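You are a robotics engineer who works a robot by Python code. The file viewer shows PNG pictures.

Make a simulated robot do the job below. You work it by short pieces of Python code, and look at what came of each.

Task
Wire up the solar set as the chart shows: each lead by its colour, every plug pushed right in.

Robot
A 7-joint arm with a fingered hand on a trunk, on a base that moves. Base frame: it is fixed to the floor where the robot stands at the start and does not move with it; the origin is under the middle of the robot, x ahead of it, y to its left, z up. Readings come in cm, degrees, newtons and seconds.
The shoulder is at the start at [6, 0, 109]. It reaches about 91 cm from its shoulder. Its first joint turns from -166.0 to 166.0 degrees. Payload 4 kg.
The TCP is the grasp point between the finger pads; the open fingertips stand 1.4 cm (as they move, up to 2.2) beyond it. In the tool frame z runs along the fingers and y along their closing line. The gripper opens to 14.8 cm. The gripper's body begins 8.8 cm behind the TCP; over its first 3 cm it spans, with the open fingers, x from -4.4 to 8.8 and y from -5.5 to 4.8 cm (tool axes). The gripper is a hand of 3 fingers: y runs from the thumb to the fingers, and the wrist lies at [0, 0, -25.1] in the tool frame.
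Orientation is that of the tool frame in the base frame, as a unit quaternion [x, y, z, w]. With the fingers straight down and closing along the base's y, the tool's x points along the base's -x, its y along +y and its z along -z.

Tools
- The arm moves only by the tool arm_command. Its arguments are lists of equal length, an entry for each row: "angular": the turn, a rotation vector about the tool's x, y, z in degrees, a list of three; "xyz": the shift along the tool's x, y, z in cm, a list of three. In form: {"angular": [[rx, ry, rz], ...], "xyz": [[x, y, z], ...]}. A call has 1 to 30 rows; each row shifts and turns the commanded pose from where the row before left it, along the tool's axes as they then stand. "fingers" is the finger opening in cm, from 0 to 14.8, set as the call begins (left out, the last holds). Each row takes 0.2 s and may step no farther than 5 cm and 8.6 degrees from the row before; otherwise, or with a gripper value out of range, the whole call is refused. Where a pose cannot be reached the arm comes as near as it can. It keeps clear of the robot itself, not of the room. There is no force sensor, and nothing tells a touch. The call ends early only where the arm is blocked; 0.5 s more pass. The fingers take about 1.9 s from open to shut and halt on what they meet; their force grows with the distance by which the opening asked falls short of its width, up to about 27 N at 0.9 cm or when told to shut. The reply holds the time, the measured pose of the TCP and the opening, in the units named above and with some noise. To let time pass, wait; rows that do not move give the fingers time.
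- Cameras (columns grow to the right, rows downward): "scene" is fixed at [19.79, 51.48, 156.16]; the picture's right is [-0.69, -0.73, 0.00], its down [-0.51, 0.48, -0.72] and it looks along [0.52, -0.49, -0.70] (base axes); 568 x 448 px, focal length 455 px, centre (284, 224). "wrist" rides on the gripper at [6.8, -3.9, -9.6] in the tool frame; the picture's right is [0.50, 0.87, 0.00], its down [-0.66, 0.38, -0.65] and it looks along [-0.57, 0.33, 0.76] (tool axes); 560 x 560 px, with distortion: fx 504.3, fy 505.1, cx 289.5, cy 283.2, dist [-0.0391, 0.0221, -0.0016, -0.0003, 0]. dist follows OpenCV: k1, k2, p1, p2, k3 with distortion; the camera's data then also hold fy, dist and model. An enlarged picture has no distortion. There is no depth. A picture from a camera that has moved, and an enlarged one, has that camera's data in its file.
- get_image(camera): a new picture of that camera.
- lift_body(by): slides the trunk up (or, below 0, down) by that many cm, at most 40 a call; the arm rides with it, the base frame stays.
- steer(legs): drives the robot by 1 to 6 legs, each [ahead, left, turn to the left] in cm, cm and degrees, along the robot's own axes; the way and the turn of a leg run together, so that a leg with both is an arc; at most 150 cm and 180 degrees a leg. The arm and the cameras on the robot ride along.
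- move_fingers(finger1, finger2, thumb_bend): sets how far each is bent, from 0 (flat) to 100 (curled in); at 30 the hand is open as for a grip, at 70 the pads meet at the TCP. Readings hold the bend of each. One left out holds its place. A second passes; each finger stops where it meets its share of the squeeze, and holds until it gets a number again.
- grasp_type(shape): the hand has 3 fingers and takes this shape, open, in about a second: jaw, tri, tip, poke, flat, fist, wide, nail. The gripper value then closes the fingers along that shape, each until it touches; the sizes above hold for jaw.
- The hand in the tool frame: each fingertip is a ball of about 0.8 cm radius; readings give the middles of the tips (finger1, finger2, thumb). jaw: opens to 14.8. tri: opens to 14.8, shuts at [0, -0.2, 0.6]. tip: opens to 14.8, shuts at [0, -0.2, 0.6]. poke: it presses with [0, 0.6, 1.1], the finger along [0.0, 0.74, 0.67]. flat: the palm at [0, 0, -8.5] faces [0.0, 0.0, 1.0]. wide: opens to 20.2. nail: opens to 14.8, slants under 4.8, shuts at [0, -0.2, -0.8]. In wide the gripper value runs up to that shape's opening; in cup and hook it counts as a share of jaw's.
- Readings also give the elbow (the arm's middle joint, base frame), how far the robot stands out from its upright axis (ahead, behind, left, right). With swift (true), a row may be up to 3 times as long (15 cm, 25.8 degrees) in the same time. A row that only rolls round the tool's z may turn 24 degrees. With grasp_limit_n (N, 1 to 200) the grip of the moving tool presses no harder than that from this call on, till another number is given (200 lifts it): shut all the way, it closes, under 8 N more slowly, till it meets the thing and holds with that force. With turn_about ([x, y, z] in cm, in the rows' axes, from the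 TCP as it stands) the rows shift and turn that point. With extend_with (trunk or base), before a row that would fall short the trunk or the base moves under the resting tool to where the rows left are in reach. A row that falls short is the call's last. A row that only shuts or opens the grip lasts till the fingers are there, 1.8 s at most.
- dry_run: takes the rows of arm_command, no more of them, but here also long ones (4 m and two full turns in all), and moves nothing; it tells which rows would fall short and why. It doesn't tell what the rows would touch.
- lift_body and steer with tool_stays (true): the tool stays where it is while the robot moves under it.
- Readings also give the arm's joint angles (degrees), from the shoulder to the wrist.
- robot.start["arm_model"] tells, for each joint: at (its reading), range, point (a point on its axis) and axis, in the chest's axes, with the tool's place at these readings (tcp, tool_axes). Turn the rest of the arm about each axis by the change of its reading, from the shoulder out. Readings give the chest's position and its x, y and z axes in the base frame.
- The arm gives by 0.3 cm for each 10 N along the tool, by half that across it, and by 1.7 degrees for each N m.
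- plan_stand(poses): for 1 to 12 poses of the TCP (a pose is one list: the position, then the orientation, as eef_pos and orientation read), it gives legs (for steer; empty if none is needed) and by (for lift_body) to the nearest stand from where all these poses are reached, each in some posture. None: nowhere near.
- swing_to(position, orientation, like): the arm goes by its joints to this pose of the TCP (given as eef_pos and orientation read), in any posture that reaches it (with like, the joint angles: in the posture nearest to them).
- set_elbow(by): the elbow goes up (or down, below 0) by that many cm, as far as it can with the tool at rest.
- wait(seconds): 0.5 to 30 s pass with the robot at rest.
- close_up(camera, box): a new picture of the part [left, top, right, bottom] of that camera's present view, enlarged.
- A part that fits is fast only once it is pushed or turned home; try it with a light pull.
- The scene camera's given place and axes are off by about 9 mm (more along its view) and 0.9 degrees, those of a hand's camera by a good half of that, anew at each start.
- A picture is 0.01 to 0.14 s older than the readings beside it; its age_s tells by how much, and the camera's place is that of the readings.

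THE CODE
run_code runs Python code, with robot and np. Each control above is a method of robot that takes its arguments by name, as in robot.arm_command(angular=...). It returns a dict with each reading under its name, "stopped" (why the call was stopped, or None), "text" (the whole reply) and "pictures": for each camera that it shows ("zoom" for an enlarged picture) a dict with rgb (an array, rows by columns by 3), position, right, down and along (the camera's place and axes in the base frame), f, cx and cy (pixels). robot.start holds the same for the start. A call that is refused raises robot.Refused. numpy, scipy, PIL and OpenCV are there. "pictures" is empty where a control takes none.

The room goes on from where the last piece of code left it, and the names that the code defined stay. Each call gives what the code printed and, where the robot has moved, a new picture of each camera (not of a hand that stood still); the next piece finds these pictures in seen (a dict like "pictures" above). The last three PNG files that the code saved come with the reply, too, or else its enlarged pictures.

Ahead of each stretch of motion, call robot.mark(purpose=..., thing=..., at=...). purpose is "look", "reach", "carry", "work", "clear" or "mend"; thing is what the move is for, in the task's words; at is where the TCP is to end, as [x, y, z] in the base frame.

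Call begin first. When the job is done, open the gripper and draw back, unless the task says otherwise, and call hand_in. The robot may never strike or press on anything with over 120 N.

Request:
begin()

```text
The code runs in /workdir/runs/start0.
time: 0.0
eef_pos: [39.62, -2.23, 113.18]
orientation: [0.0, 1.0, 0.0, 0.0]
opening: 14.79
shape: jaw
bend: [30.0, 30.0, 30.0]
fingertips: [[7.13, 4.02, 0.63], [-7.1, 4.06, 0.61], [0.0, -8.2, 0.64]]
joint angles: [-33.4, -4.8, -34.9, 108.4, -2.8, 75.5, -90.7]
elbow: [7.12, -1.53, 142.89]
trunk travel left (down, up): [-52.5, 6.5]
robot x, y, heading: [0.13, -0.28, -0.0]
stands out: [47.8, 28.5, 32.8, 26.1]
chest position: [-0.04, -0.05, 108.94]
chest axes: [[1.0, 0.0, 0.0], [0.0, 1.0, -0.0001], [0.0, 0.0001, 1.0]]
at 0 s; pictures: scene, wrist
```

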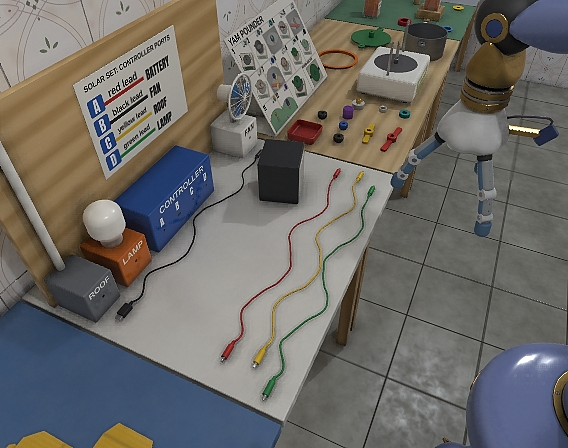

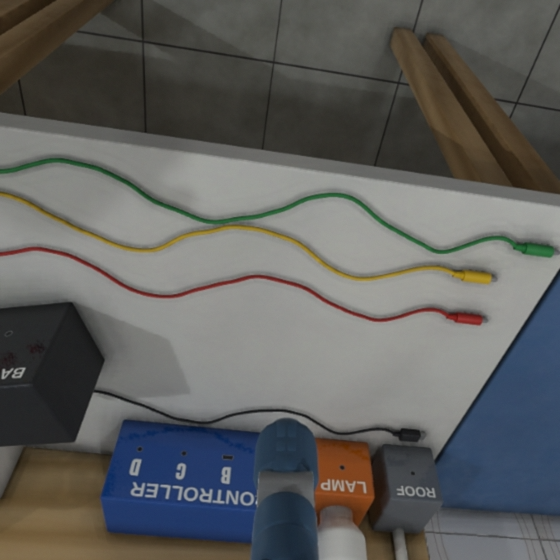

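```python
import json
print(robot.start.keys())
for k,v in robot.start.items():
    if k not in('pictures','text'): print(k,v)
for c,p in robot.start['pictures'].items():
    print(c,{k:v for k,v in p.items() if k!='rgb'})
r=robot.close_up(camera='scene',box=[60,20,220,180])
r=robot.close_up(camera='scene',box=[100,130,240,270])
r=robot.close_up(camera='scene',box=[40,200,180,340])
print({k:v for k,v in r['pictures']['zoom'].items() if k!='rgb'}, r['pictures']['zoom']['rgb'].shape)
```

```text
dict_keys(['stopped', 'text', 'time', 'eef_pos', 'orientation', 'opening', 'shape', 'bend', 'fingertips', 'joint angles', 'elbow', 'trunk travel left (down, up)', 'robot x, y, heading', 'stands out', 'chest position', 'chest axes', 'pictures', 'arm_model'])
stopped None
time 0.0
eef_pos [39.62, -2.23, 113.18]
orientation [0.0, 1.0, 0.0, 0.0]
opening 14.79
shape jaw
bend [30.0, 30.0, 30.0]
fingertips [[7.13, 4.02, 0.63], [-7.1, 4.06, 0.61], [0.0, -8.2, 0.64]]
joint angles [-33.4, -4.8, -34.9, 108.4, -2.8, 75.5, -90.7]
elbow [7.12, -1.53, 142.89]
trunk travel left (down, up) [-52.5, 6.5]
robot x, y, heading [0.13, -0.28, -0.0]
stands out [47.8, 28.5, 32.8, 26.1]
chest position [-0.04, -0.05, 108.94]
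chest axes [[1.0, 0.0, 0.0], [0.0, 1.0, -0.0001], [0.0, 0.0001, 1.0]]
arm_model {'at': [-33.37, -4.75, -34.9, 108.38, -2.82, 75.52, -90.74], 'range': [[-164.0, 164.0], [-84.0, 118.0], [-147.0, 147.0], [2.0, 147.0], [-164.0, 164.0], [-115.0, 115.0], [-172.0, 172.0]], 'point': [[6.0, -0.01, -16.17], [6.0, -0.01, 0.02], [5.3, -0.47, 10.08], [7.31, -1.64, 33.81], [18.24, -1.96, 34.76], [39.53, -2.24, 29.26], [39.53, -2.24, 22.26]], 'axis': [[0.0, 0.0001, -1.0], [-0.5501, 0.8351, 0.0], [-0.0692, -0.0456, 0.9966], [0.0251, 0.9986, 0.0474], [0.9682, -0.0124, -0.2498], [0.0128, 0.9999, -0.0001], [0.0002, -0.0001, -1.0]], 'slides': [False, False, False, False, False, False, False], 'tcp': [39.54, -2.24, 4.2], 'tool_axes': [[-1.0, 0.0, -0.0002], [0.0, 1.0, -0.0001], [0.0002, -0.0001, -1.0]]}
scene {'position': array([ 19.79,  51.48, 156.16]), 'right': array([-0.6883, -0.7254,  0.    ]), 'down': array([-0.5064,  0.4805, -0.7161]), 'along': array([ 0.5194, -0.4929, -0.698 ]), 'f': 454.9, 'cx': 284.0, 'cy': 224.0, 'age_s': 0.067}
wrist {'position': array([ 32.65,  -6.05, 122.82]), 'right': array([-4.999e-01,  8.661e-01, -8.000e-04]), 'down': array([0.655 , 0.3787, 0.6538]), 'along': array([ 0.5666,  0.3264, -0.7566]), 'f': 504.3, 'cx': 289.5, 'cy': 283.2, 'fy': 505.1, 'dist': array([-0.0391,  0.0221, -0.0016, -0.0003,  0.    ]), 'model': 'radial', 'age_s': 0.089}
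{'position': array([ 19.79,  51.48, 156.16]), 'right': array([-0.6883, -0.7254,  0.    ]), 'down': array([-0.5064,  0.4805, -0.7161]), 'along': array([ 0.5194, -0.4929, -0.698 ]), 'f': 1455.7, 'cx': 840.8, 'cy': 76.8, 'age_s': 0.067} (448, 568, 3)
at 0 s; pictures: 002_zoom.png, 003_zoom.png, 004_zoom.png
```

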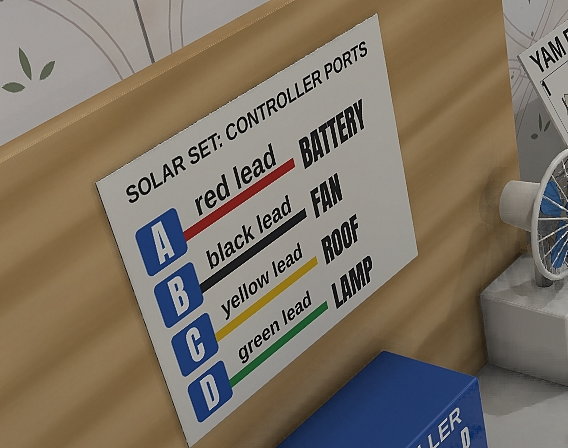

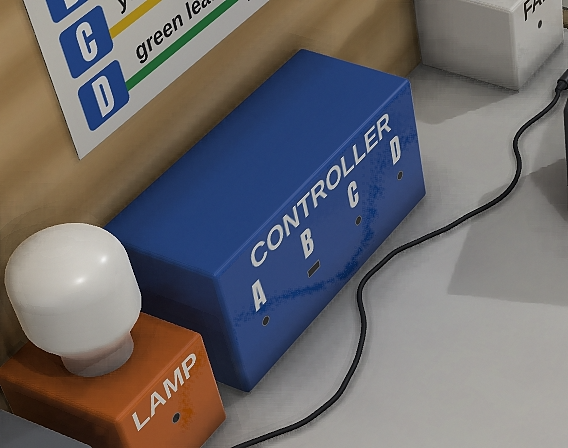

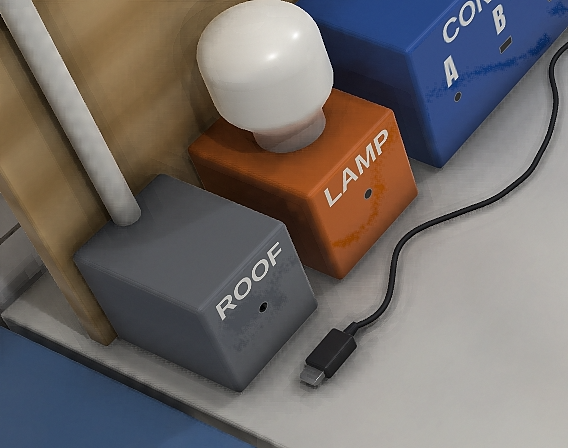

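```python
r=robot.close_up(camera='scene',box=[200,110,320,210])
r=robot.close_up(camera='scene',box=[300,150,400,230])
r=robot.close_up(camera='scene',box=[205,325,305,405])
```

```text
at 0 s; pictures: 005_zoom.png, 006_zoom.png, 007_zoom.png
```

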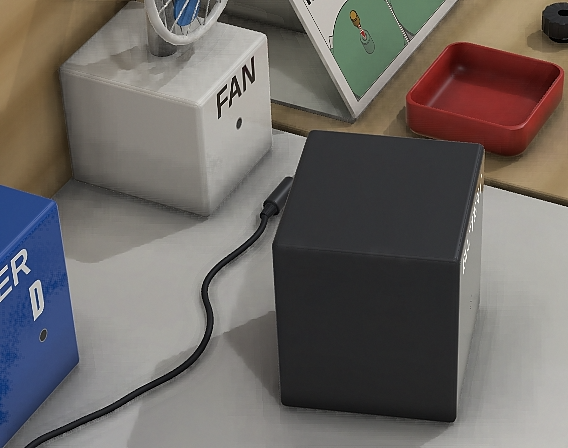

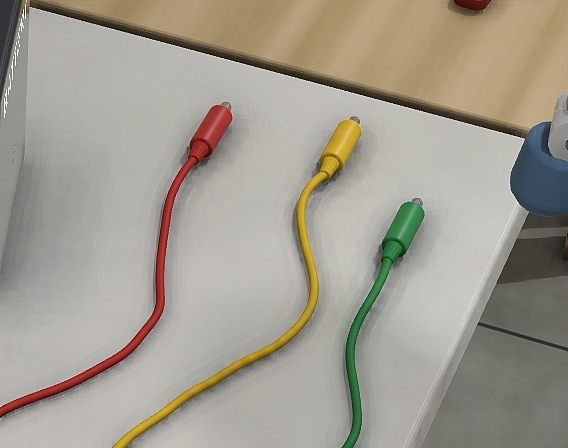

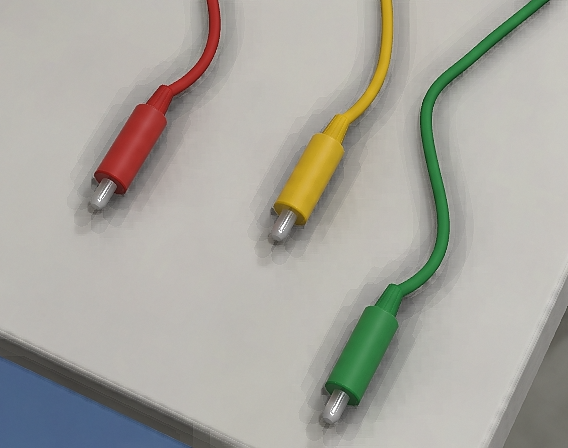

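```python
r=robot.close_up(camera='wrist',box=[0,290,160,450])
r=robot.close_up(camera='wrist',box=[100,400,270,560])
r=robot.close_up(camera='wrist',box=[300,390,460,550])
```

```text
at 0 s; pictures: 008_zoom.png, 009_zoom.png, 010_zoom.png
```

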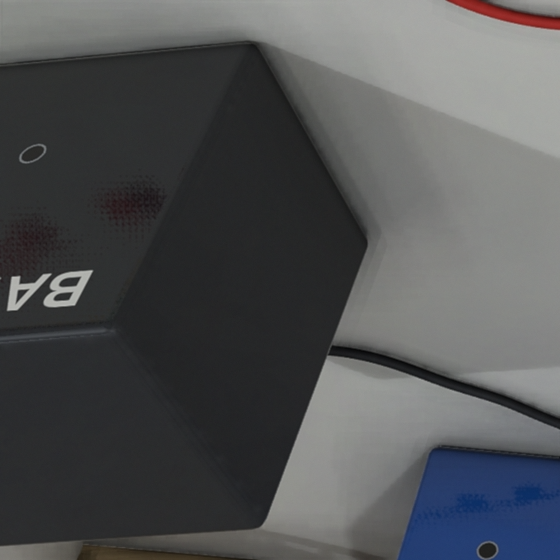

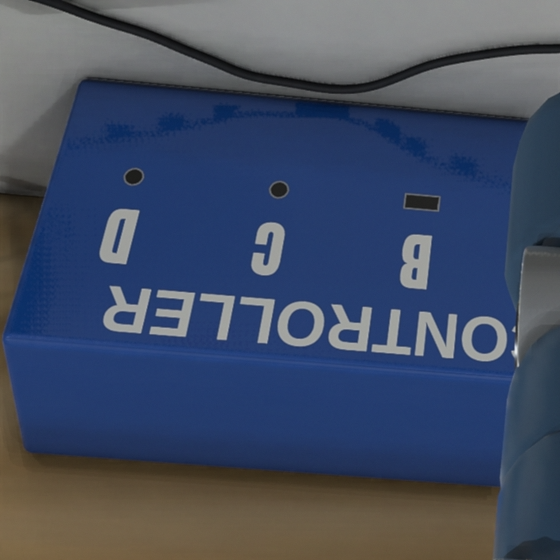

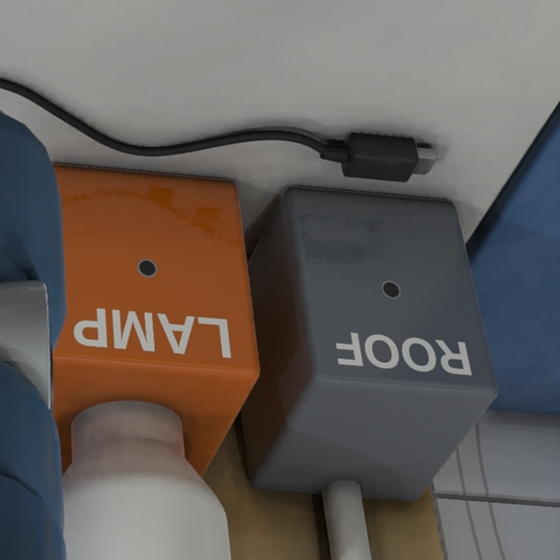

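```python
import cv2, pickle, os
from PIL import Image, ImageDraw
from scipy.spatial.transform import Rotation as Rot
from scipy.optimize import least_squares
np.set_printoptions(precision=2,suppress=True,linewidth=160)
def ray(p,u,v):
    if 'dist' in p and p.get('dist') is not None:
        K=np.array([[p['f'],0,p['cx']],[0,p.get('fy',p['f']),p['cy']],[0,0,1.]])
        x,y=cv2.undistortPoints(np.array([[[u,v]]],float),K,np.array(p['dist'],float))[0,0]
    else:
        x,y=(u-p['cx'])/p['f'],(v-p['cy'])/p.get('fy',p['f'])
    d=p['right']*x+p['down']*y+p['along']
    return np.array(p['position'],float),d/np.linalg.norm(d)
def proj(p,X):
    X=np.asarray(X,float)-p['position']
    x,y,z=X@p['right'],X@p['down'],X@p['along']
    x=x/z;y=y/z
    if p.get('dist') is not None:
        k1,k2,p1,p2,k3=p['dist'];r2=x*x+y*y
        c=1+k1*r2+k2*r2*r2
        x,y=x*c+2*p1*x*y+p2*(r2+2*x*x),y*c+p1*(r2+2*y*y)+2*p2*x*y
    return np.stack([p['f']*x+p['cx'],p.get('fy',p['f'])*y+p['cy']],-1)
def onz(p,u,v,z):
    o,d=ray(p,u,v);return o+d*(z-o[2])/d[2]
def tri(*obs):
    A=np.zeros((3,3));b=np.zeros(3);R=[ray(*o) for o in obs]
    for o,d in R:
        M=np.eye(3)-np.outer(d,d);A+=M;b+=M@o
    X=np.linalg.solve(A,b)
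    return X,[round(float(np.linalg.norm(np.cross(X-o,d))),2) for o,d in R]
def zoom(cam,box):
    return robot.close_up(camera=cam,box=[int(b) for b in box])['pictures']['zoom']
Z={}
Z['s_ctrl']=zoom('scene',[100,130,240,270]);Z['s_roof']=zoom('scene',[40,200,180,340]);Z['s_fan']=zoom('scene',[200,110,320,210])
Z['s_far']=zoom('scene',[300,150,400,230]);Z['s_near']=zoom('scene',[205,325,305,405])
Z['w_bat']=zoom('wrist',[0,290,160,450]);Z['w_ctrl']=zoom('wrist',[100,400,270,560]);Z['w_roof']=zoom('wrist',[300,390,460,550])
Z['w_near']=zoom('wrist',[430,215,560,345])
S0=robot.start['pictures']['scene'];W0=robot.start['pictures']['wrist']
print('B',tri((Z['s_ctrl'],313.5,268.5),(Z['w_ctrl'],421.5,202)))
print('C',tri((Z['s_ctrl'],358.5,220),(Z['w_ctrl'],279,189)))
print('D',tri((Z['s_ctrl'],400,175),(Z['w_ctrl'],134,176.5)))
print('lamp',tri((Z['s_roof'],367.5,193.5),(Z['w_roof'],147.5,268)))
print('roof',tri((Z['s_roof'],263,307.5),(Z['w_roof'],391,289.5)))
print('usb',tri((Z['s_roof'],331,349),(Z['w_roof'],381,157)))
print('ctrl corner',tri((Z['s_ctrl'],426,196),(Z['w_ctrl'],82,79)))
print('ctrl top corner',tri((Z['s_ctrl'],410,80),(Z['w_ctrl'],5,337)))
print('roof corner',tri((Z['s_roof'],240,391),(Z['w_roof'],455,200)))
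print('roof corner',tri((Z['s_roof'],317,308),(Z['w_roof'],286,186)))
Image.fromarray(Z['w_near']['rgb']).save('a.png')
```

```text
B (array([89.57, 17.41, 87.36]), [0.2, 0.2])
C (array([91.77, 12.07, 87.23]), [0.2, 0.2])
D (array([94.02,  6.72, 87.09]), [0.22, 0.22])
lamp (array([83.58, 31.63, 87.79]), [0.15, 0.15])
roof (array([79.77, 40.62, 88.04]), [0.14, 0.14])
usb (array([77.11, 38.65, 84.41]), [0.08, 0.08])
ctrl corner (array([95.35,  3.89, 82.64]), [0.27, 0.27])
ctrl top corner (array([95.32,  3.86, 93.76]), [0.32, 0.32])
roof corner (array([78.57, 43.88, 83.93]), [0.03, 0.03])
roof corner (array([81.43, 37.5 , 83.53]), [0.16, 0.16])
at 0 s; pictures: a.png
```

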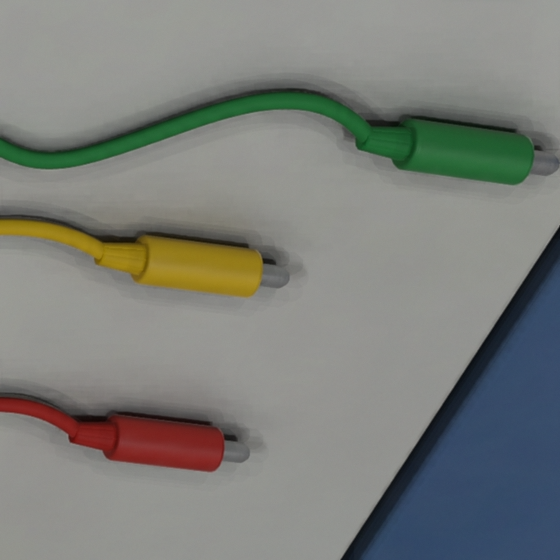

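```python
for n,s,w in [('red tip',(95,208),(249,454)),('red front',(109,183),(221,450)),('red back',(150,111),(110,439)),('red boot',(166,90),(74,433)),
 ('yel tip',(275,240),(289,277)),('yel front',(289,213),(259,273)),('yel back',(327,141),(140,260)),('yel boot',(342,118),(99,255)),
 ('gr tip',(327,423),(559,162)),('gr front',(342,393),(530,158)),('gr back',(382,313),(402,143)),('gr boot',(396,289),(360,139))]:
    print(n,tri((Z['s_near'],*s),(Z['w_near'],*w)))
th=np.radians(22.6);N=np.array([np.cos(th),np.sin(th),0]);L=np.array([-np.sin(th),np.cos(th),0]);UP=np.array([0,0,1.])
def top(p,z,n0=30,n1=110,l0=-70,l1=30,s=8):
    nn=np.arange(n1,n0,-1/s);ll=np.arange(l1,l0,-1/s)
    X=nn[:,None,None]*N+ll[None,:,None]*L+UP*z
    uv=proj(p,X).astype(np.float32)
    im=cv2.remap(p['rgb'],uv[...,0],uv[...,1],cv2.INTER_CUBIC)
    im=Image.fromarray(im);d=ImageDraw.Draw(im)
    for n in range(int(n0),int(n1),10): d.line([(0,(n1-n)*s),(im.size[0],(n1-n)*s)],fill=(0,255,255));d.text((2,(n1-n)*s-11),str(n),fill=(255,0,255))
    for l in range(int(l0),int(l1),10): d.line([((l1-l)*s,0),((l1-l)*s,im.size[1])],fill=(0,255,255));d.text(((l1-l)*s+2,2),str(l),fill=(255,0,255))
    return im
top(S0,83.5,s=10).save('a.png');top(W0,83.5,s=10).save('b.png')
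```

```text
red tip (array([55.72, 32.13, 84.25]), [0.23, 0.23])
red front (array([55.97, 31.33, 84.35]), [0.28, 0.28])
red back (array([57.19, 28.77, 84.15]), [0.26, 0.26])
red boot (array([57.51, 27.89, 84.07]), [0.23, 0.23])
yel tip (array([51.02, 28.77, 84.13]), [0.34, 0.34])
yel front (array([51.27, 27.93, 84.3 ]), [0.39, 0.39])
yel back (array([52.46, 25.37, 84.08]), [0.36, 0.36])
yel boot (array([52.81, 24.45, 84.01]), [0.31, 0.31])
gr tip (array([45.47, 31.45, 84.3 ]), [0.44, 0.44])
gr front (array([45.71, 30.6 , 84.51]), [0.49, 0.49])
gr back (array([46.89, 28.01, 84.22]), [0.43, 0.43])
gr boot (array([47.26, 27.16, 84.13]), [0.38, 0.38])
at 0 s; pictures: a.png, b.png
```

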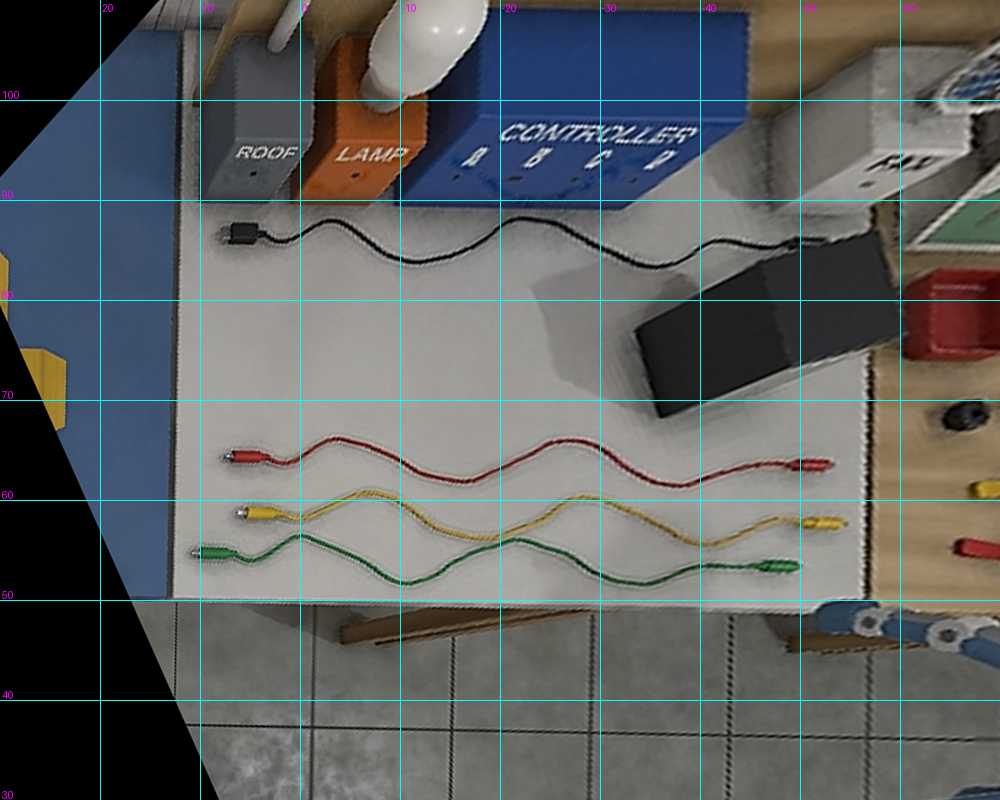

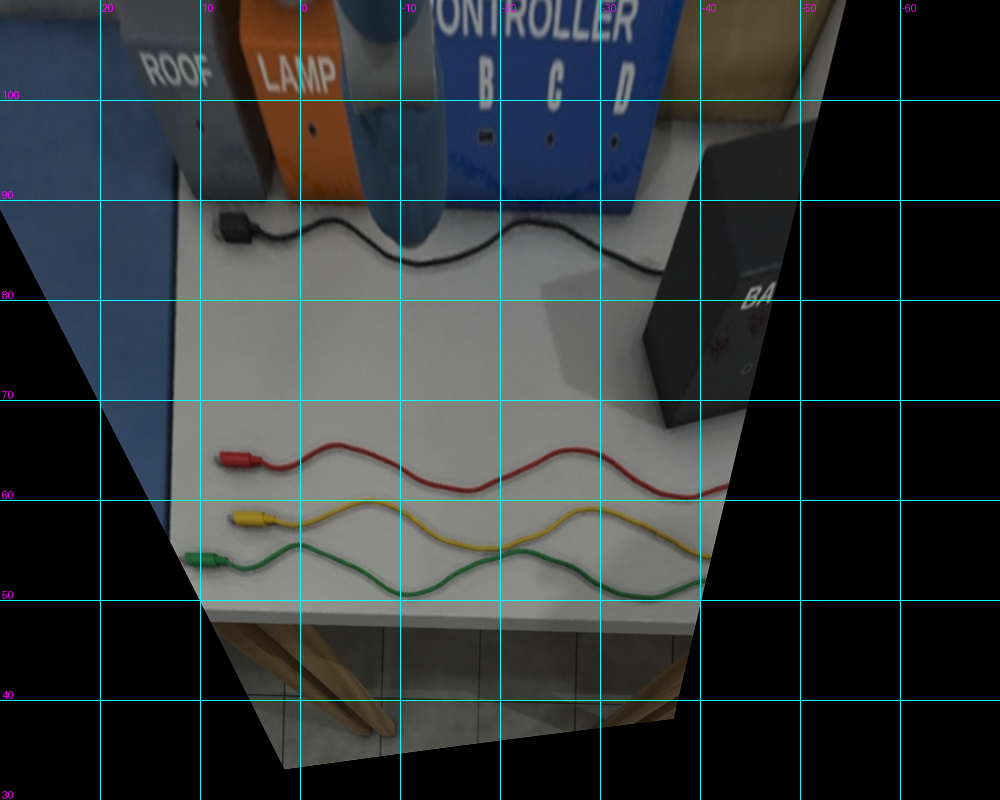

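```python
Z['s_hand']=zoom('scene',[370,80,568,245])
Z['s_body']=zoom('scene',[330,260,568,448])
Z['w_fing']=zoom('wrist',[210,410,360,560])
print(robot.start['text'])
print([m for m in dir(robot) if not m.startswith('_')])
```

```text
time: 0.0
eef_pos: [39.62, -2.23, 113.18]
orientation: [0.0, 1.0, 0.0, 0.0]
opening: 14.79
shape: jaw
bend: [30.0, 30.0, 30.0]
fingertips: [[7.13, 4.02, 0.63], [-7.1, 4.06, 0.61], [0.0, -8.2, 0.64]]
joint angles: [-33.4, -4.8, -34.9, 108.4, -2.8, 75.5, -90.7]
elbow: [7.12, -1.53, 142.89]
trunk travel left (down, up): [-52.5, 6.5]
robot x, y, heading: [0.13, -0.28, -0.0]
stands out: [47.8, 28.5, 32.8, 26.1]
chest position: [-0.04, -0.05, 108.94]
chest axes: [[1.0, 0.0, 0.0], [0.0, 1.0, -0.0001], [0.0, 0.0001, 1.0]]
['Refused', 'start']
at 0 s; pictures: 020_zoom.png, 021_zoom.png, 022_zoom.png
```

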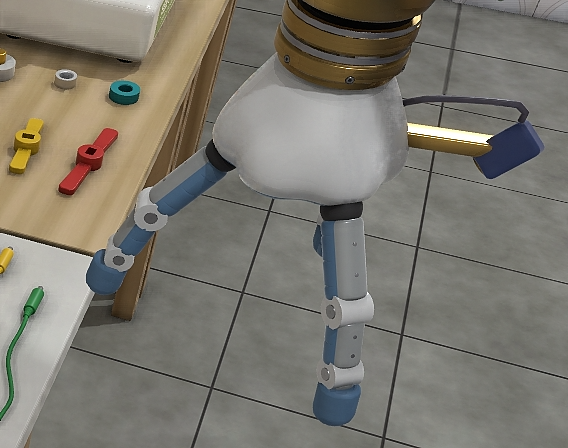

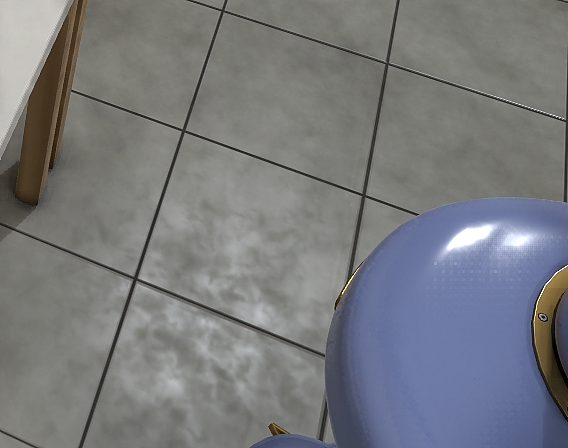

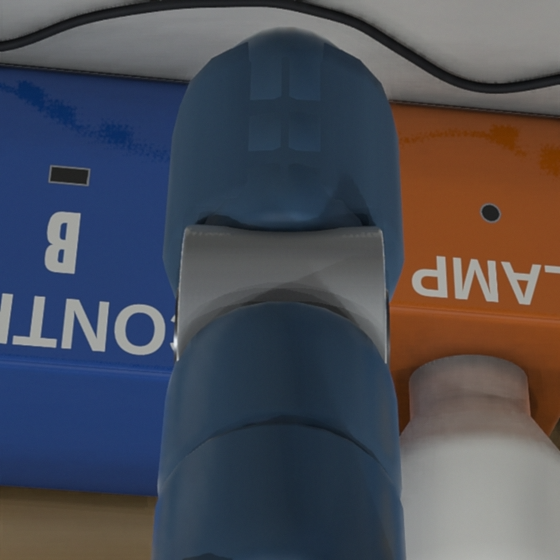

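```python
def T(n,l,z): return N*n+L*l+UP*z
def nl(X): X=np.asarray(X,float);return np.stack([X@N,X@L,X[...,2]],-1)
goal=T(16,-21,0)[:2]-np.array([0.13,-0.28]);a=np.radians(22.6)
V=np.array([[np.sin(a),-(1-np.cos(a))],[1-np.cos(a),np.sin(a)]])/a
leg=np.linalg.solve(V,goal);print(leg)
robot.mark(purpose='reach',thing='the leads on the table',at=[float(v) for v in T(55.5,-23,113.2)])
r=robot.steer(legs=[[float(leg[0]),float(leg[1]),22.6]])
print(r['text']);print(nl(r['eef_pos']))
```

```text
[ 19.86 -17.27]
time: 2.2
eef_pos: [59.89, 0.17, 113.09]
orientation: [-0.195, 0.981, 0.0, 0.0]
opening: 14.79
shape: jaw
bend: [30.0, 30.0, 30.0]
fingertips: [[7.13, 4.02, 0.63], [-7.1, 4.06, 0.61], [0.0, -8.2, 0.64]]
joint angles: [-33.4, -4.7, -34.9, 108.4, -2.8, 75.5, -90.7]
elbow: [29.92, -11.53, 142.82]
trunk travel left (down, up): [-52.5, 6.5]
robot x, y, heading: [22.53, -12.78, 22.5]
stands out: [47.8, 32.5, 32.8, 31.6]
chest position: [22.64, -13.08, 108.9]
chest axes: [[0.9235, 0.3835, -0.0002], [-0.3835, 0.9235, 0.0002], [0.0003, -0.0001, 1.0]]
[ 55.36 -22.86 113.09]
at 2 s; pictures: scene, wrist
```

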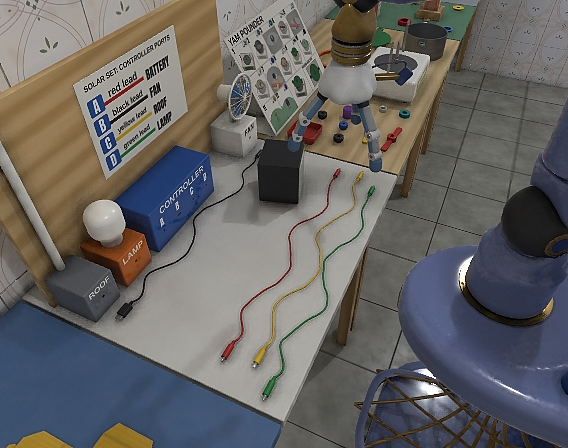

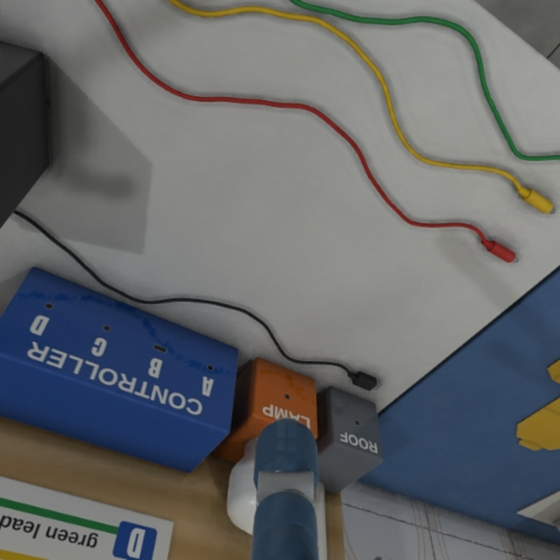

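```python
W1=seen['wrist'];R1=r
def zat(cam,p,X,half):
    u,v=proj(p,X);h,w=p['rgb'].shape[:2]
    hw=half*w/h if cam=='scene' else half
    l=int(round(np.clip(u-hw,0,w-2*hw)));t=int(round(np.clip(v-half,0,h-2*half)))
    return zoom(cam,[l,t,l+int(2*hw),t+int(2*half)])
Z['w1_CD']=zoom('wrist',[30,270,124,364]);Z['w1_AB']=zoom('wrist',[138,312,232,406]);Z['w1_LR']=zoom('wrist',[275,350,385,460]);Z['w1_near']=zoom('wrist',[466,178,560,272])
def mosaic(ims,fn,cols=2):
    ims=[i['rgb'] if isinstance(i,dict) else np.asarray(i) for i in ims]
    h=max(i.shape[0] for i in ims);w=max(i.shape[1] for i in ims);rows=-(-len(ims)//cols)
    M=np.zeros((rows*h,cols*w,3),np.uint8)
    for k,i in enumerate(ims): M[k//cols*h:k//cols*h+i.shape[0],k%cols*w:k%cols*w+i.shape[1]]=i[...,:3]
    Image.fromarray(M).save(fn)
mosaic([Z['w1_CD'],Z['w1_AB'],Z['w1_LR'],Z['w1_near']],'a.png')
print({k:v for k,v in Z['w1_CD'].items() if k!='rgb'})
print({k:v for k,v in W1.items() if k!='rgb'})
```

```text
{'position': array([ 55.16,  -5.96, 122.73]), 'right': array([-0.79,  0.61,  0.  ]), 'down': array([0.46, 0.6 , 0.65]), 'along': array([ 0.4 ,  0.52, -0.76]), 'f': 2943.0, 'cx': 1529.4, 'cy': 79.8, 'age_s': 0.081}
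{'position': array([ 55.16,  -5.96, 122.73]), 'right': array([-0.79,  0.61,  0.  ]), 'down': array([0.46, 0.6 , 0.65]), 'along': array([ 0.4 ,  0.52, -0.76]), 'f': 504.3, 'cx': 289.5, 'cy': 283.2, 'fy': 505.1, 'dist': array([-0.04,  0.02, -0.  , -0.  ,  0.  ]), 'model': 'radial', 'age_s': 0.081}
at 2 s; pictures: a.png
```

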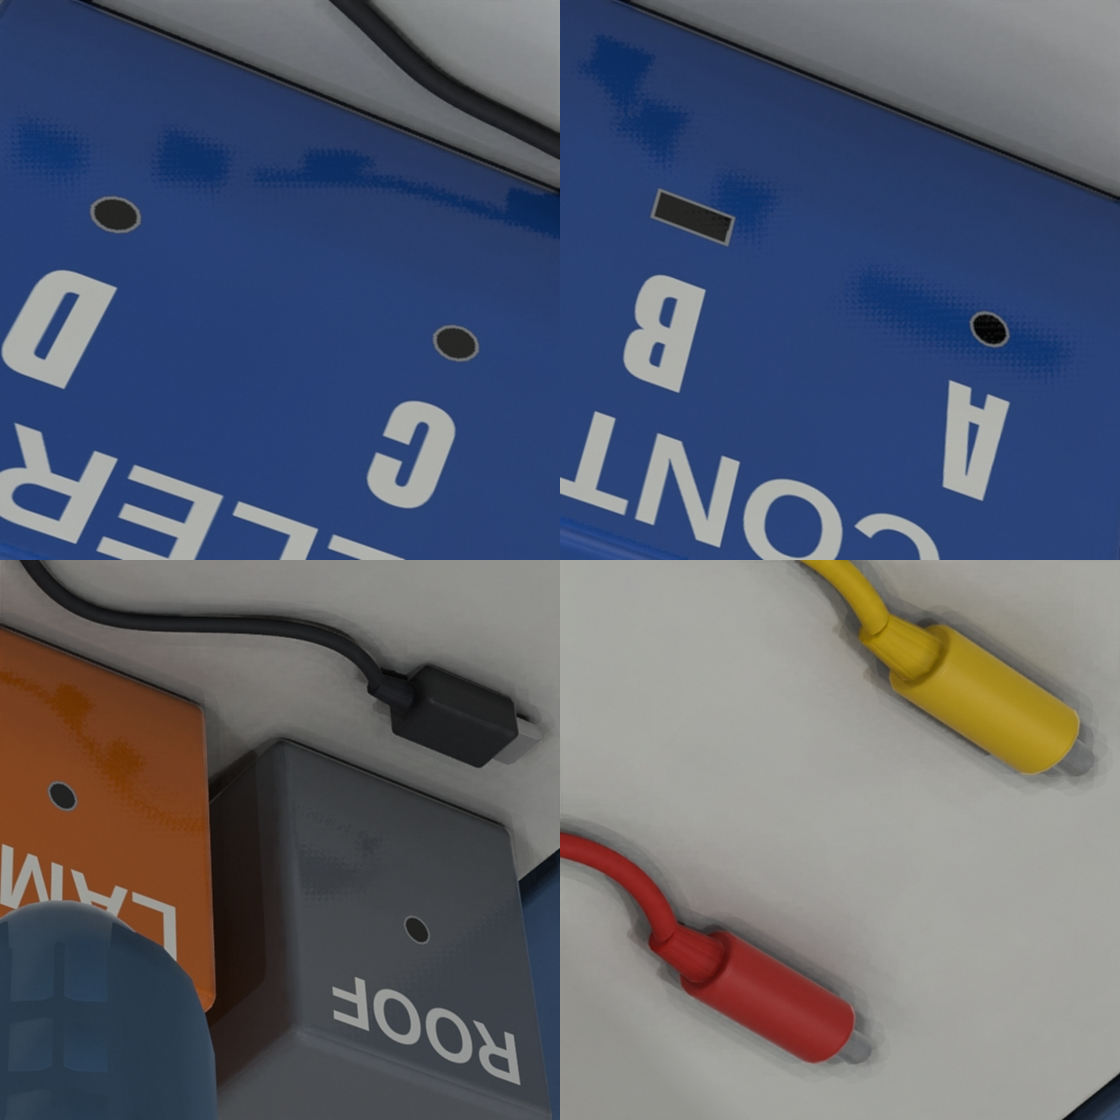

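```python
np.set_printoptions(precision=4,suppress=True,linewidth=160)
for k in ['w_bat','w_ctrl','w_roof','w_near','w_fing','w1_CD','w1_AB','w1_LR','w1_near']:
    p=Z[k];print(k,p['position'],p['right'],p['down'],p['along'],p['f'],p['cx'],p['cy'],p.get('fy'))
print(W0['position'],W0['along'],W1['position'],W1['along'])
print(R1['eef_pos'],R1['orientation'])
print(os.listdir('.')[:40])
```

```text
w_bat [ 32.65  -6.05 122.82] [-0.4999  0.8661 -0.0008] [0.655  0.3787 0.6538] [ 0.5666  0.3264 -0.7566] 1725.2 1003.9 -21.3 None
w_ctrl [ 32.65  -6.05 122.82] [-0.4999  0.8661 -0.0008] [0.655  0.3787 0.6538] [ 0.5666  0.3264 -0.7566] 1634.9 623.1 -365.1 None
w_roof [ 32.65  -6.05 122.82] [-0.4999  0.8661 -0.0008] [0.655  0.3787 0.6538] [ 0.5666  0.3264 -0.7566] 1726.1 -34.2 -366.1 None
w_near [ 32.65  -6.05 122.82] [-0.4999  0.8661 -0.0008] [0.655  0.3787 0.6538] [ 0.5666  0.3264 -0.7566] 2130.6 -595.5 292.3 None
w_fing [ 32.65  -6.05 122.82] [-0.4999  0.8661 -0.0008] [0.655  0.3787 0.6538] [ 0.5666  0.3264 -0.7566] 1845.1 296.4 -464.8 None
w1_CD [ 55.16  -5.96 122.73] [-0.7936  0.6084  0.0004] [0.4612 0.6013 0.6525] [ 0.3968  0.518  -0.7578] 2943.0 1529.4 79.8 None
w1_AB [ 55.16  -5.96 122.73] [-0.7936  0.6084  0.0004] [0.4612 0.6013 0.6525] [ 0.3968  0.518  -0.7578] 2976.8 899.5 -169.6 None
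w1_LR [ 55.16  -5.96 122.73] [-0.7936  0.6084  0.0004] [0.4612 0.6013 0.6525] [ 0.3968  0.518  -0.7578] 2541.6 74.2 -336.9 None
w1_near [ 55.16  -5.96 122.73] [-0.7936  0.6084  0.0004] [0.4612 0.6013 0.6525] [ 0.3968  0.518  -0.7578] 2940.5 -1034.2 620.7 None
[ 32.65  -6.05 122.82] [ 0.5666  0.3264 -0.7566] [ 55.16  -5.96 122.73] [ 0.3968  0.518  -0.7578]
[59.89, 0.17, 113.09] [-0.195, 0.981, 0.0, 0.0]
['now.json', '.link', '.new', 'a.png', '.mark', '.shown', 'printed.txt', 'pics', 'b.png']
at 2 s; pictures: none, as the robot has not moved
```

```python
np.set_printoptions(precision=2,suppress=True,linewidth=160)
robot.mark(purpose='reach',thing='red lead plug (pre-shape the pinch)',at=[float(v) for v in T(63.5,-50.5,84.5)])
r=robot.move_fingers(finger1=60,finger2=60,thumb_bend=100)
print(r['text'])
S=robot.get_image(camera='scene')['pictures']['scene']
z1=zat('scene',S,np.array(r['eef_pos'])+[0,0,5],55)
```

```text
time: 3.4
eef_pos: [59.93, 0.16, 113.09]
orientation: [-0.195, 0.981, 0.0, -0.001]
opening: 1.83
shape: fingers
bend: [57.0, 57.0, 68.0]
fingertips: [[2.72, 1.64, 0.91], [-2.72, 1.58, 0.91], [0.04, 0.1, -0.49]]
joint angles: [-33.4, -4.8, -34.9, 108.4, -2.8, 75.5, -90.7]
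elbow: [29.71, -11.55, 142.9]
trunk travel left (down, up): [-52.5, 6.5]
robot x, y, heading: [22.48, -12.77, 22.4]
stands out: [45.8, 32.4, 32.8, 31.7]
chest position: [22.49, -13.11, 109.09]
chest axes: [[0.9237, 0.3832, 0.0], [-0.3832, 0.9237, -0.0001], [0.0, 0.0001, 1.0]]
at 3 s; pictures: scene, wrist, 031_zoom.png
```

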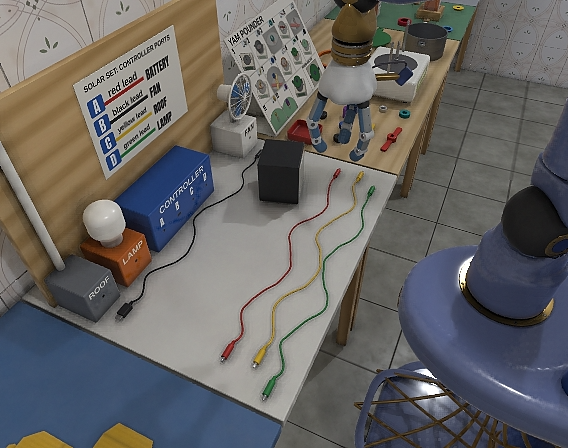

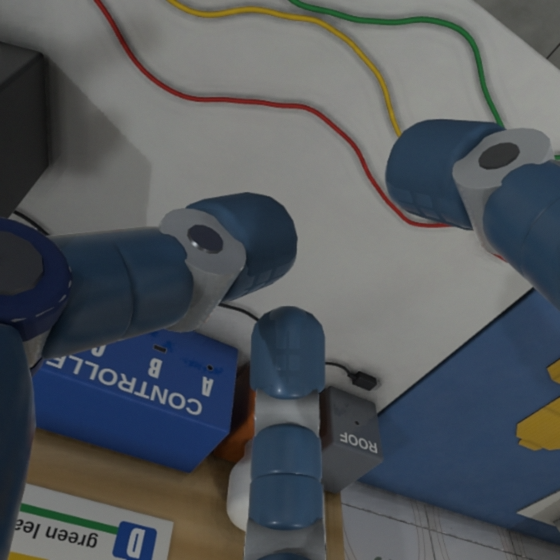

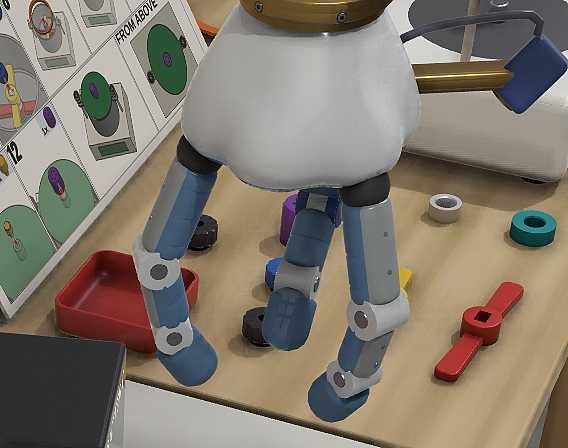

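```python
r=robot.get_image(camera='wrist');print(r['text'])
r=robot.wait(seconds=0.5);print(r['text'])
```

```text
taken
time: 3.9
eef_pos: [59.94, 0.15, 113.09]
orientation: [-0.195, 0.981, 0.0, -0.001]
opening: 3.3
shape: fingers
bend: [60.0, 60.0, 100.0]
fingertips: [[2.32, 1.36, 0.6], [-2.33, 1.3, 0.65], [0.03, 2.67, -3.37]]
joint angles: [-33.4, -4.8, -34.9, 108.4, -2.8, 75.5, -90.7]
elbow: [29.71, -11.55, 142.9]
trunk travel left (down, up): [-52.5, 6.5]
robot x, y, heading: [22.48, -12.77, 22.4]
stands out: [45.8, 32.4, 32.8, 31.7]
chest position: [22.5, -13.11, 109.09]
chest axes: [[0.9237, 0.3832, 0.0], [-0.3832, 0.9237, -0.0001], [0.0, 0.0001, 1.0]]
at 4 s; pictures: scene, wrist
```

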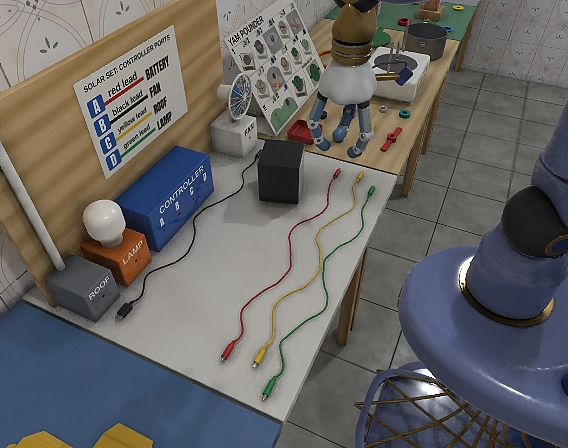

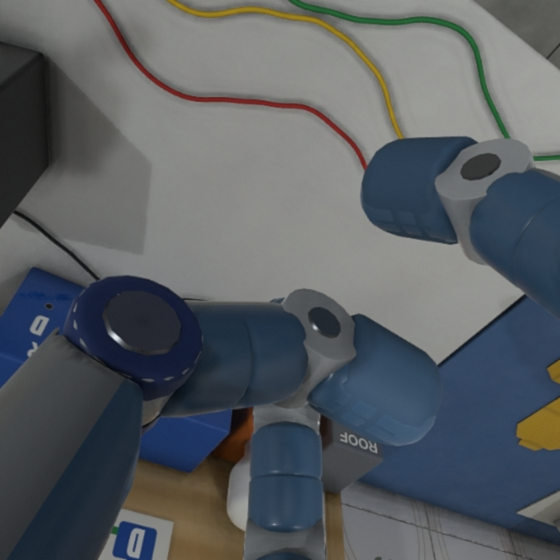

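```python
from scipy.ndimage import map_coordinates, gaussian_filter
def ring(p,u,v,rmax,it=2,show=False):
    g=gaussian_filter(p['rgb'].astype(float).mean(2),0.7)
    c=np.array([u,v],float)
    for _ in range(it):
        an=np.linspace(0,2*np.pi,72,endpoint=False);rr=np.arange(1,rmax,0.2)
        P=map_coordinates(g,[c[1]+np.outer(np.sin(an),rr),c[0]+np.outer(np.cos(an),rr)],order=1,mode='nearest')
        k=np.gradient(P,axis=1).argmax(1);pts=np.c_[c[0]+rr[k]*np.cos(an),c[1]+rr[k]*np.sin(an)]
        keep=np.ones(len(pts),bool)
        for j in range(5):
            (cx,cy),(a,b),t=cv2.fitEllipse(pts[keep].astype(np.float32));t=np.radians(t)
            q=(pts-[cx,cy])@np.array([[np.cos(t),-np.sin(t)],[np.sin(t),np.cos(t)]])
            e=np.abs(np.hypot(q[:,0]/a*2,q[:,1]/b*2)-1)*min(a,b)/2
            keep=e<max(0.5,2.5*np.median(e))
        c=np.array([cx,cy])
    return c,(a,b),float(np.median(e))
OBS=[] # (point, cam type, view id, picture, uv, sigma px)
def add(pt,cam,view,p,uv,sig=1.0): OBS.append((pt,cam,view,{k:v for k,v in p.items() if k!='rgb'},np.array(uv,float),sig))
def addring(pt,cam,view,p,u,v,rmax,sig=0.7):
    c,ab,e=ring(p,u,v,rmax);print(pt,view,c,np.array(ab),round(e,2));add(pt,cam,view,p,c,sig)
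P0={'A':T(89.4,-12.5,87.4),'B':T(89.4,-18.3,87.4),'C':T(89.4,-24.1,87.3),'D':T(89.4,-29.9,87.1),'lamp':T(89.3,-2.9,87.8),'roof':T(89.3,6.8,88)}
addring('A','s','s',Z['s_ctrl'],265.5,321,9);addring('C','s','s',Z['s_ctrl'],358.5,220,8);addring('D','s','s',Z['s_ctrl'],400,175,8)
addring('lamp','s','s',Z['s_roof'],367.5,193.5,9);addring('roof','s','s',Z['s_roof'],263,307.5,9)
addring('fan','s','s',Z['s_fan'],239,123.5,10)
add('B','s','s',Z['s_ctrl'],(313.5,268.5),1)
addring('C','w',0,Z['w_ctrl'],279,189,14);addring('D','w',0,Z['w_ctrl'],134,176.5,14);add('B','w',0,Z['w_ctrl'],(421.5,202),1)
addring('lamp','w',0,Z['w_roof'],147.5,268,14);addring('roof','w',0,Z['w_roof'],391,289.5,14)
addring('bat','w',0,Z['w_bat'],33,153,18)
addring('D','w',1,Z['w1_CD'],115,214,32);addring('C','w',1,Z['w1_CD'],456,343,30);addring('A','w',1,Z['w1_AB'],429,329,26);add('B','w',1,Z['w1_AB'],(132.5,217),1)
addring('lamp','w',1,Z['w1_LR'],62,236,20);addring('roof','w',1,Z['w1_LR'],416,369,20)
for n,s,w,w1 in [('rtip',(95,208),(249,454),(311,493)),('rboot',(166,90),(74,433),(103,373)),('ytip',(275,240),(289,277),(531,205)),('yboot',(342,118),(99,255),(314,67))]:
    add(n,'s','s',Z['s_near'],s,3);add(n,'w',0,Z['w_near'],w,3);add(n,'w',1,Z['w1_near'],w1,4)
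CAL={'s':np.zeros(6),'w':np.zeros(6)};VIEW={};PTS={}
def corr(p,c,vw=None):
    q=dict(p);M=np.c_[p['right'],p['down'],p['along']];U,_,Vt=np.linalg.svd(M);M=U@Vt
    pos=np.array(p['position'],float)
    if vw is not None: M=Rot.from_rotvec(np.radians(vw[3:])).as_matrix()@M;pos=pos+vw[:3]
    pos=pos+M@c[:3];M=M@Rot.from_rotvec(np.radians(c[3:])).as_matrix()
    q.update(position=pos,right=M[:,0],down=M[:,1],along=M[:,2]);return q
def cs(p): return corr(p,CAL['s'])
def cw(p,v=None): return corr(p,CAL['w'],VIEW.get(v))
def BA(extra=None,sp=0.06,sa=0.08,verbose=True):
    names=sorted({o[0] for o in OBS if len({q[2] for q in OBS if q[0]==o[0]})>1});ob=[o for o in OBS if o[0] in names]
    views=sorted({o[2] for o in ob if o[1]=='w'},key=str)
    X0=[PTS[n] if n in PTS else tri(*[(o[3],*o[4]) for o in ob if o[0]==n])[0] for n in names]
    x0=np.r_[CAL['s'],CAL['w'],np.concatenate([VIEW.get(v,np.zeros(6)) for v in views]),np.ravel(X0)]
    def un(x): return x[:6],x[6:12],dict(zip(views,x[12:12+6*len(views)].reshape(-1,6))),dict(zip(names,x[12+6*len(views):].reshape(-1,3)))
    def f(x):
        s,w,V,P=un(x);res=[]
        for n,c,v,p,uv,sg in ob: res.append((proj(corr(p,s) if c=='s' else corr(p,w,V[v]),P[n])-uv)/sg)
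        res+= [s/[.5,.5,.8,.55,.55,.55],w/[.3,.3,.4,.32,.32,.32]]+[V[v]/([sp]*3+[sa]*3) for v in views]
        if extra: res.append(np.array(extra(P,s,w),float))
        return np.concatenate(res)
    sol=least_squares(f,x0,loss='soft_l1',f_scale=2.0);s,w,V,P=un(sol.x)
    CAL['s'],CAL['w']=s,w;VIEW.update(V);PTS.update(P)
    C=np.linalg.inv(sol.jac.T@sol.jac);sd=np.sqrt(np.diag(C))
    if verbose:
        print('cost',sol.cost,'n',len(sol.fun));print('scene',s,sd[:6]);print('wrist',w,sd[6:12])
        for i,n in enumerate(names): print(n,nl(P[n]),sd[12+6*len(views)+3*i:][:3])
    return sol
def ex(P,s,w):
    e=[(P[k][2]-P['B'][2])/0.01 for k in 'ACD']+[(P['rtip'][2]-P['ytip'][2])/0.05]
    return e
sol=BA(ex)
```

```text
A s [265.33 320.42] [4.7  9.14] 0.19
C s [357.97 219.96] [4.14 8.08] 0.2
D s [399.48 175.1 ] [3.68 7.4 ] 0.12
lamp s [367.67 193.35] [5.52 9.67] 0.17
roof s [262.99 306.81] [ 5.86 10.47] 0.12
fan s [238.69 122.92] [ 5.02 11.31] 0.15
C 0 [278.56 189.27] [13.77 15.83] 0.09
D 0 [133.35 176.37] [13.55 16.58] 0.11
lamp 0 [146.82 267.6 ] [13.7  16.33] 0.1
roof 0 [390.69 289.36] [12.6  17.03] 0.12
bat 0 [ 32.42 153.07] [11.55 24.61] 0.11
D 1 [115.15 214.21] [29.64 43.12] 0.13
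C 1 [455.51 342.77] [28.77 39.54] 0.13
A 1 [429.31 328.87] [25.88 35.3 ] 0.12
lamp 1 [ 62.13 235.66] [19.43 28.71] 0.14
roof 1 [416.48 369.47] [16.7  28.15] 0.14
cost 7.466970296702434 n 86
scene [ 0.09 -0.1  -2.85 -0.09  0.08  0.27] [0.38 0.4  0.61 0.22 0.25 0.31]
wrist [ 0.05  0.02  0.5   0.18 -0.26 -0.21] [0.28 0.28 0.42 0.24 0.24 0.22]
A [ 90.31 -12.84  86.69] [0.49 0.33 0.54]
B [ 90.17 -18.66  86.69] [0.51 0.34 0.54]
C [ 90.02 -24.48  86.69] [0.54 0.36 0.54]
D [ 89.88 -30.3   86.69] [0.57 0.39 0.54]
lamp [90.53 -3.02 86.71] [0.46 0.32 0.54]
rboot [64.24  3.72 82.91] [0.29 0.27 0.51]
roof [90.77  7.   86.73] [0.44 0.33 0.55]
rtip [64.3   8.47 82.97] [0.28 0.27 0.5 ]
yboot [58.38  2.34 82.96] [0.27 0.26 0.49]
ytip [58.45  7.13 82.96] [0.27 0.26 0.5 ]
at 4 s; pictures: none, as the robot has not moved
```

```python
Z['s_usb']=zoom('scene',[85,275,180,350]);Z['s_bar']=zoom('scene',[225,115,320,190]);Z['s_bat']=zoom('scene',[235,130,330,205])
mosaic([Z['s_usb'],Z['s_bar'],Z['s_bat'],Z['w_bat']],'a.png')
top(cs(S0),82.5,s=10).save('b.png')
```

```text
at 4 s; pictures: a.png, b.png
```

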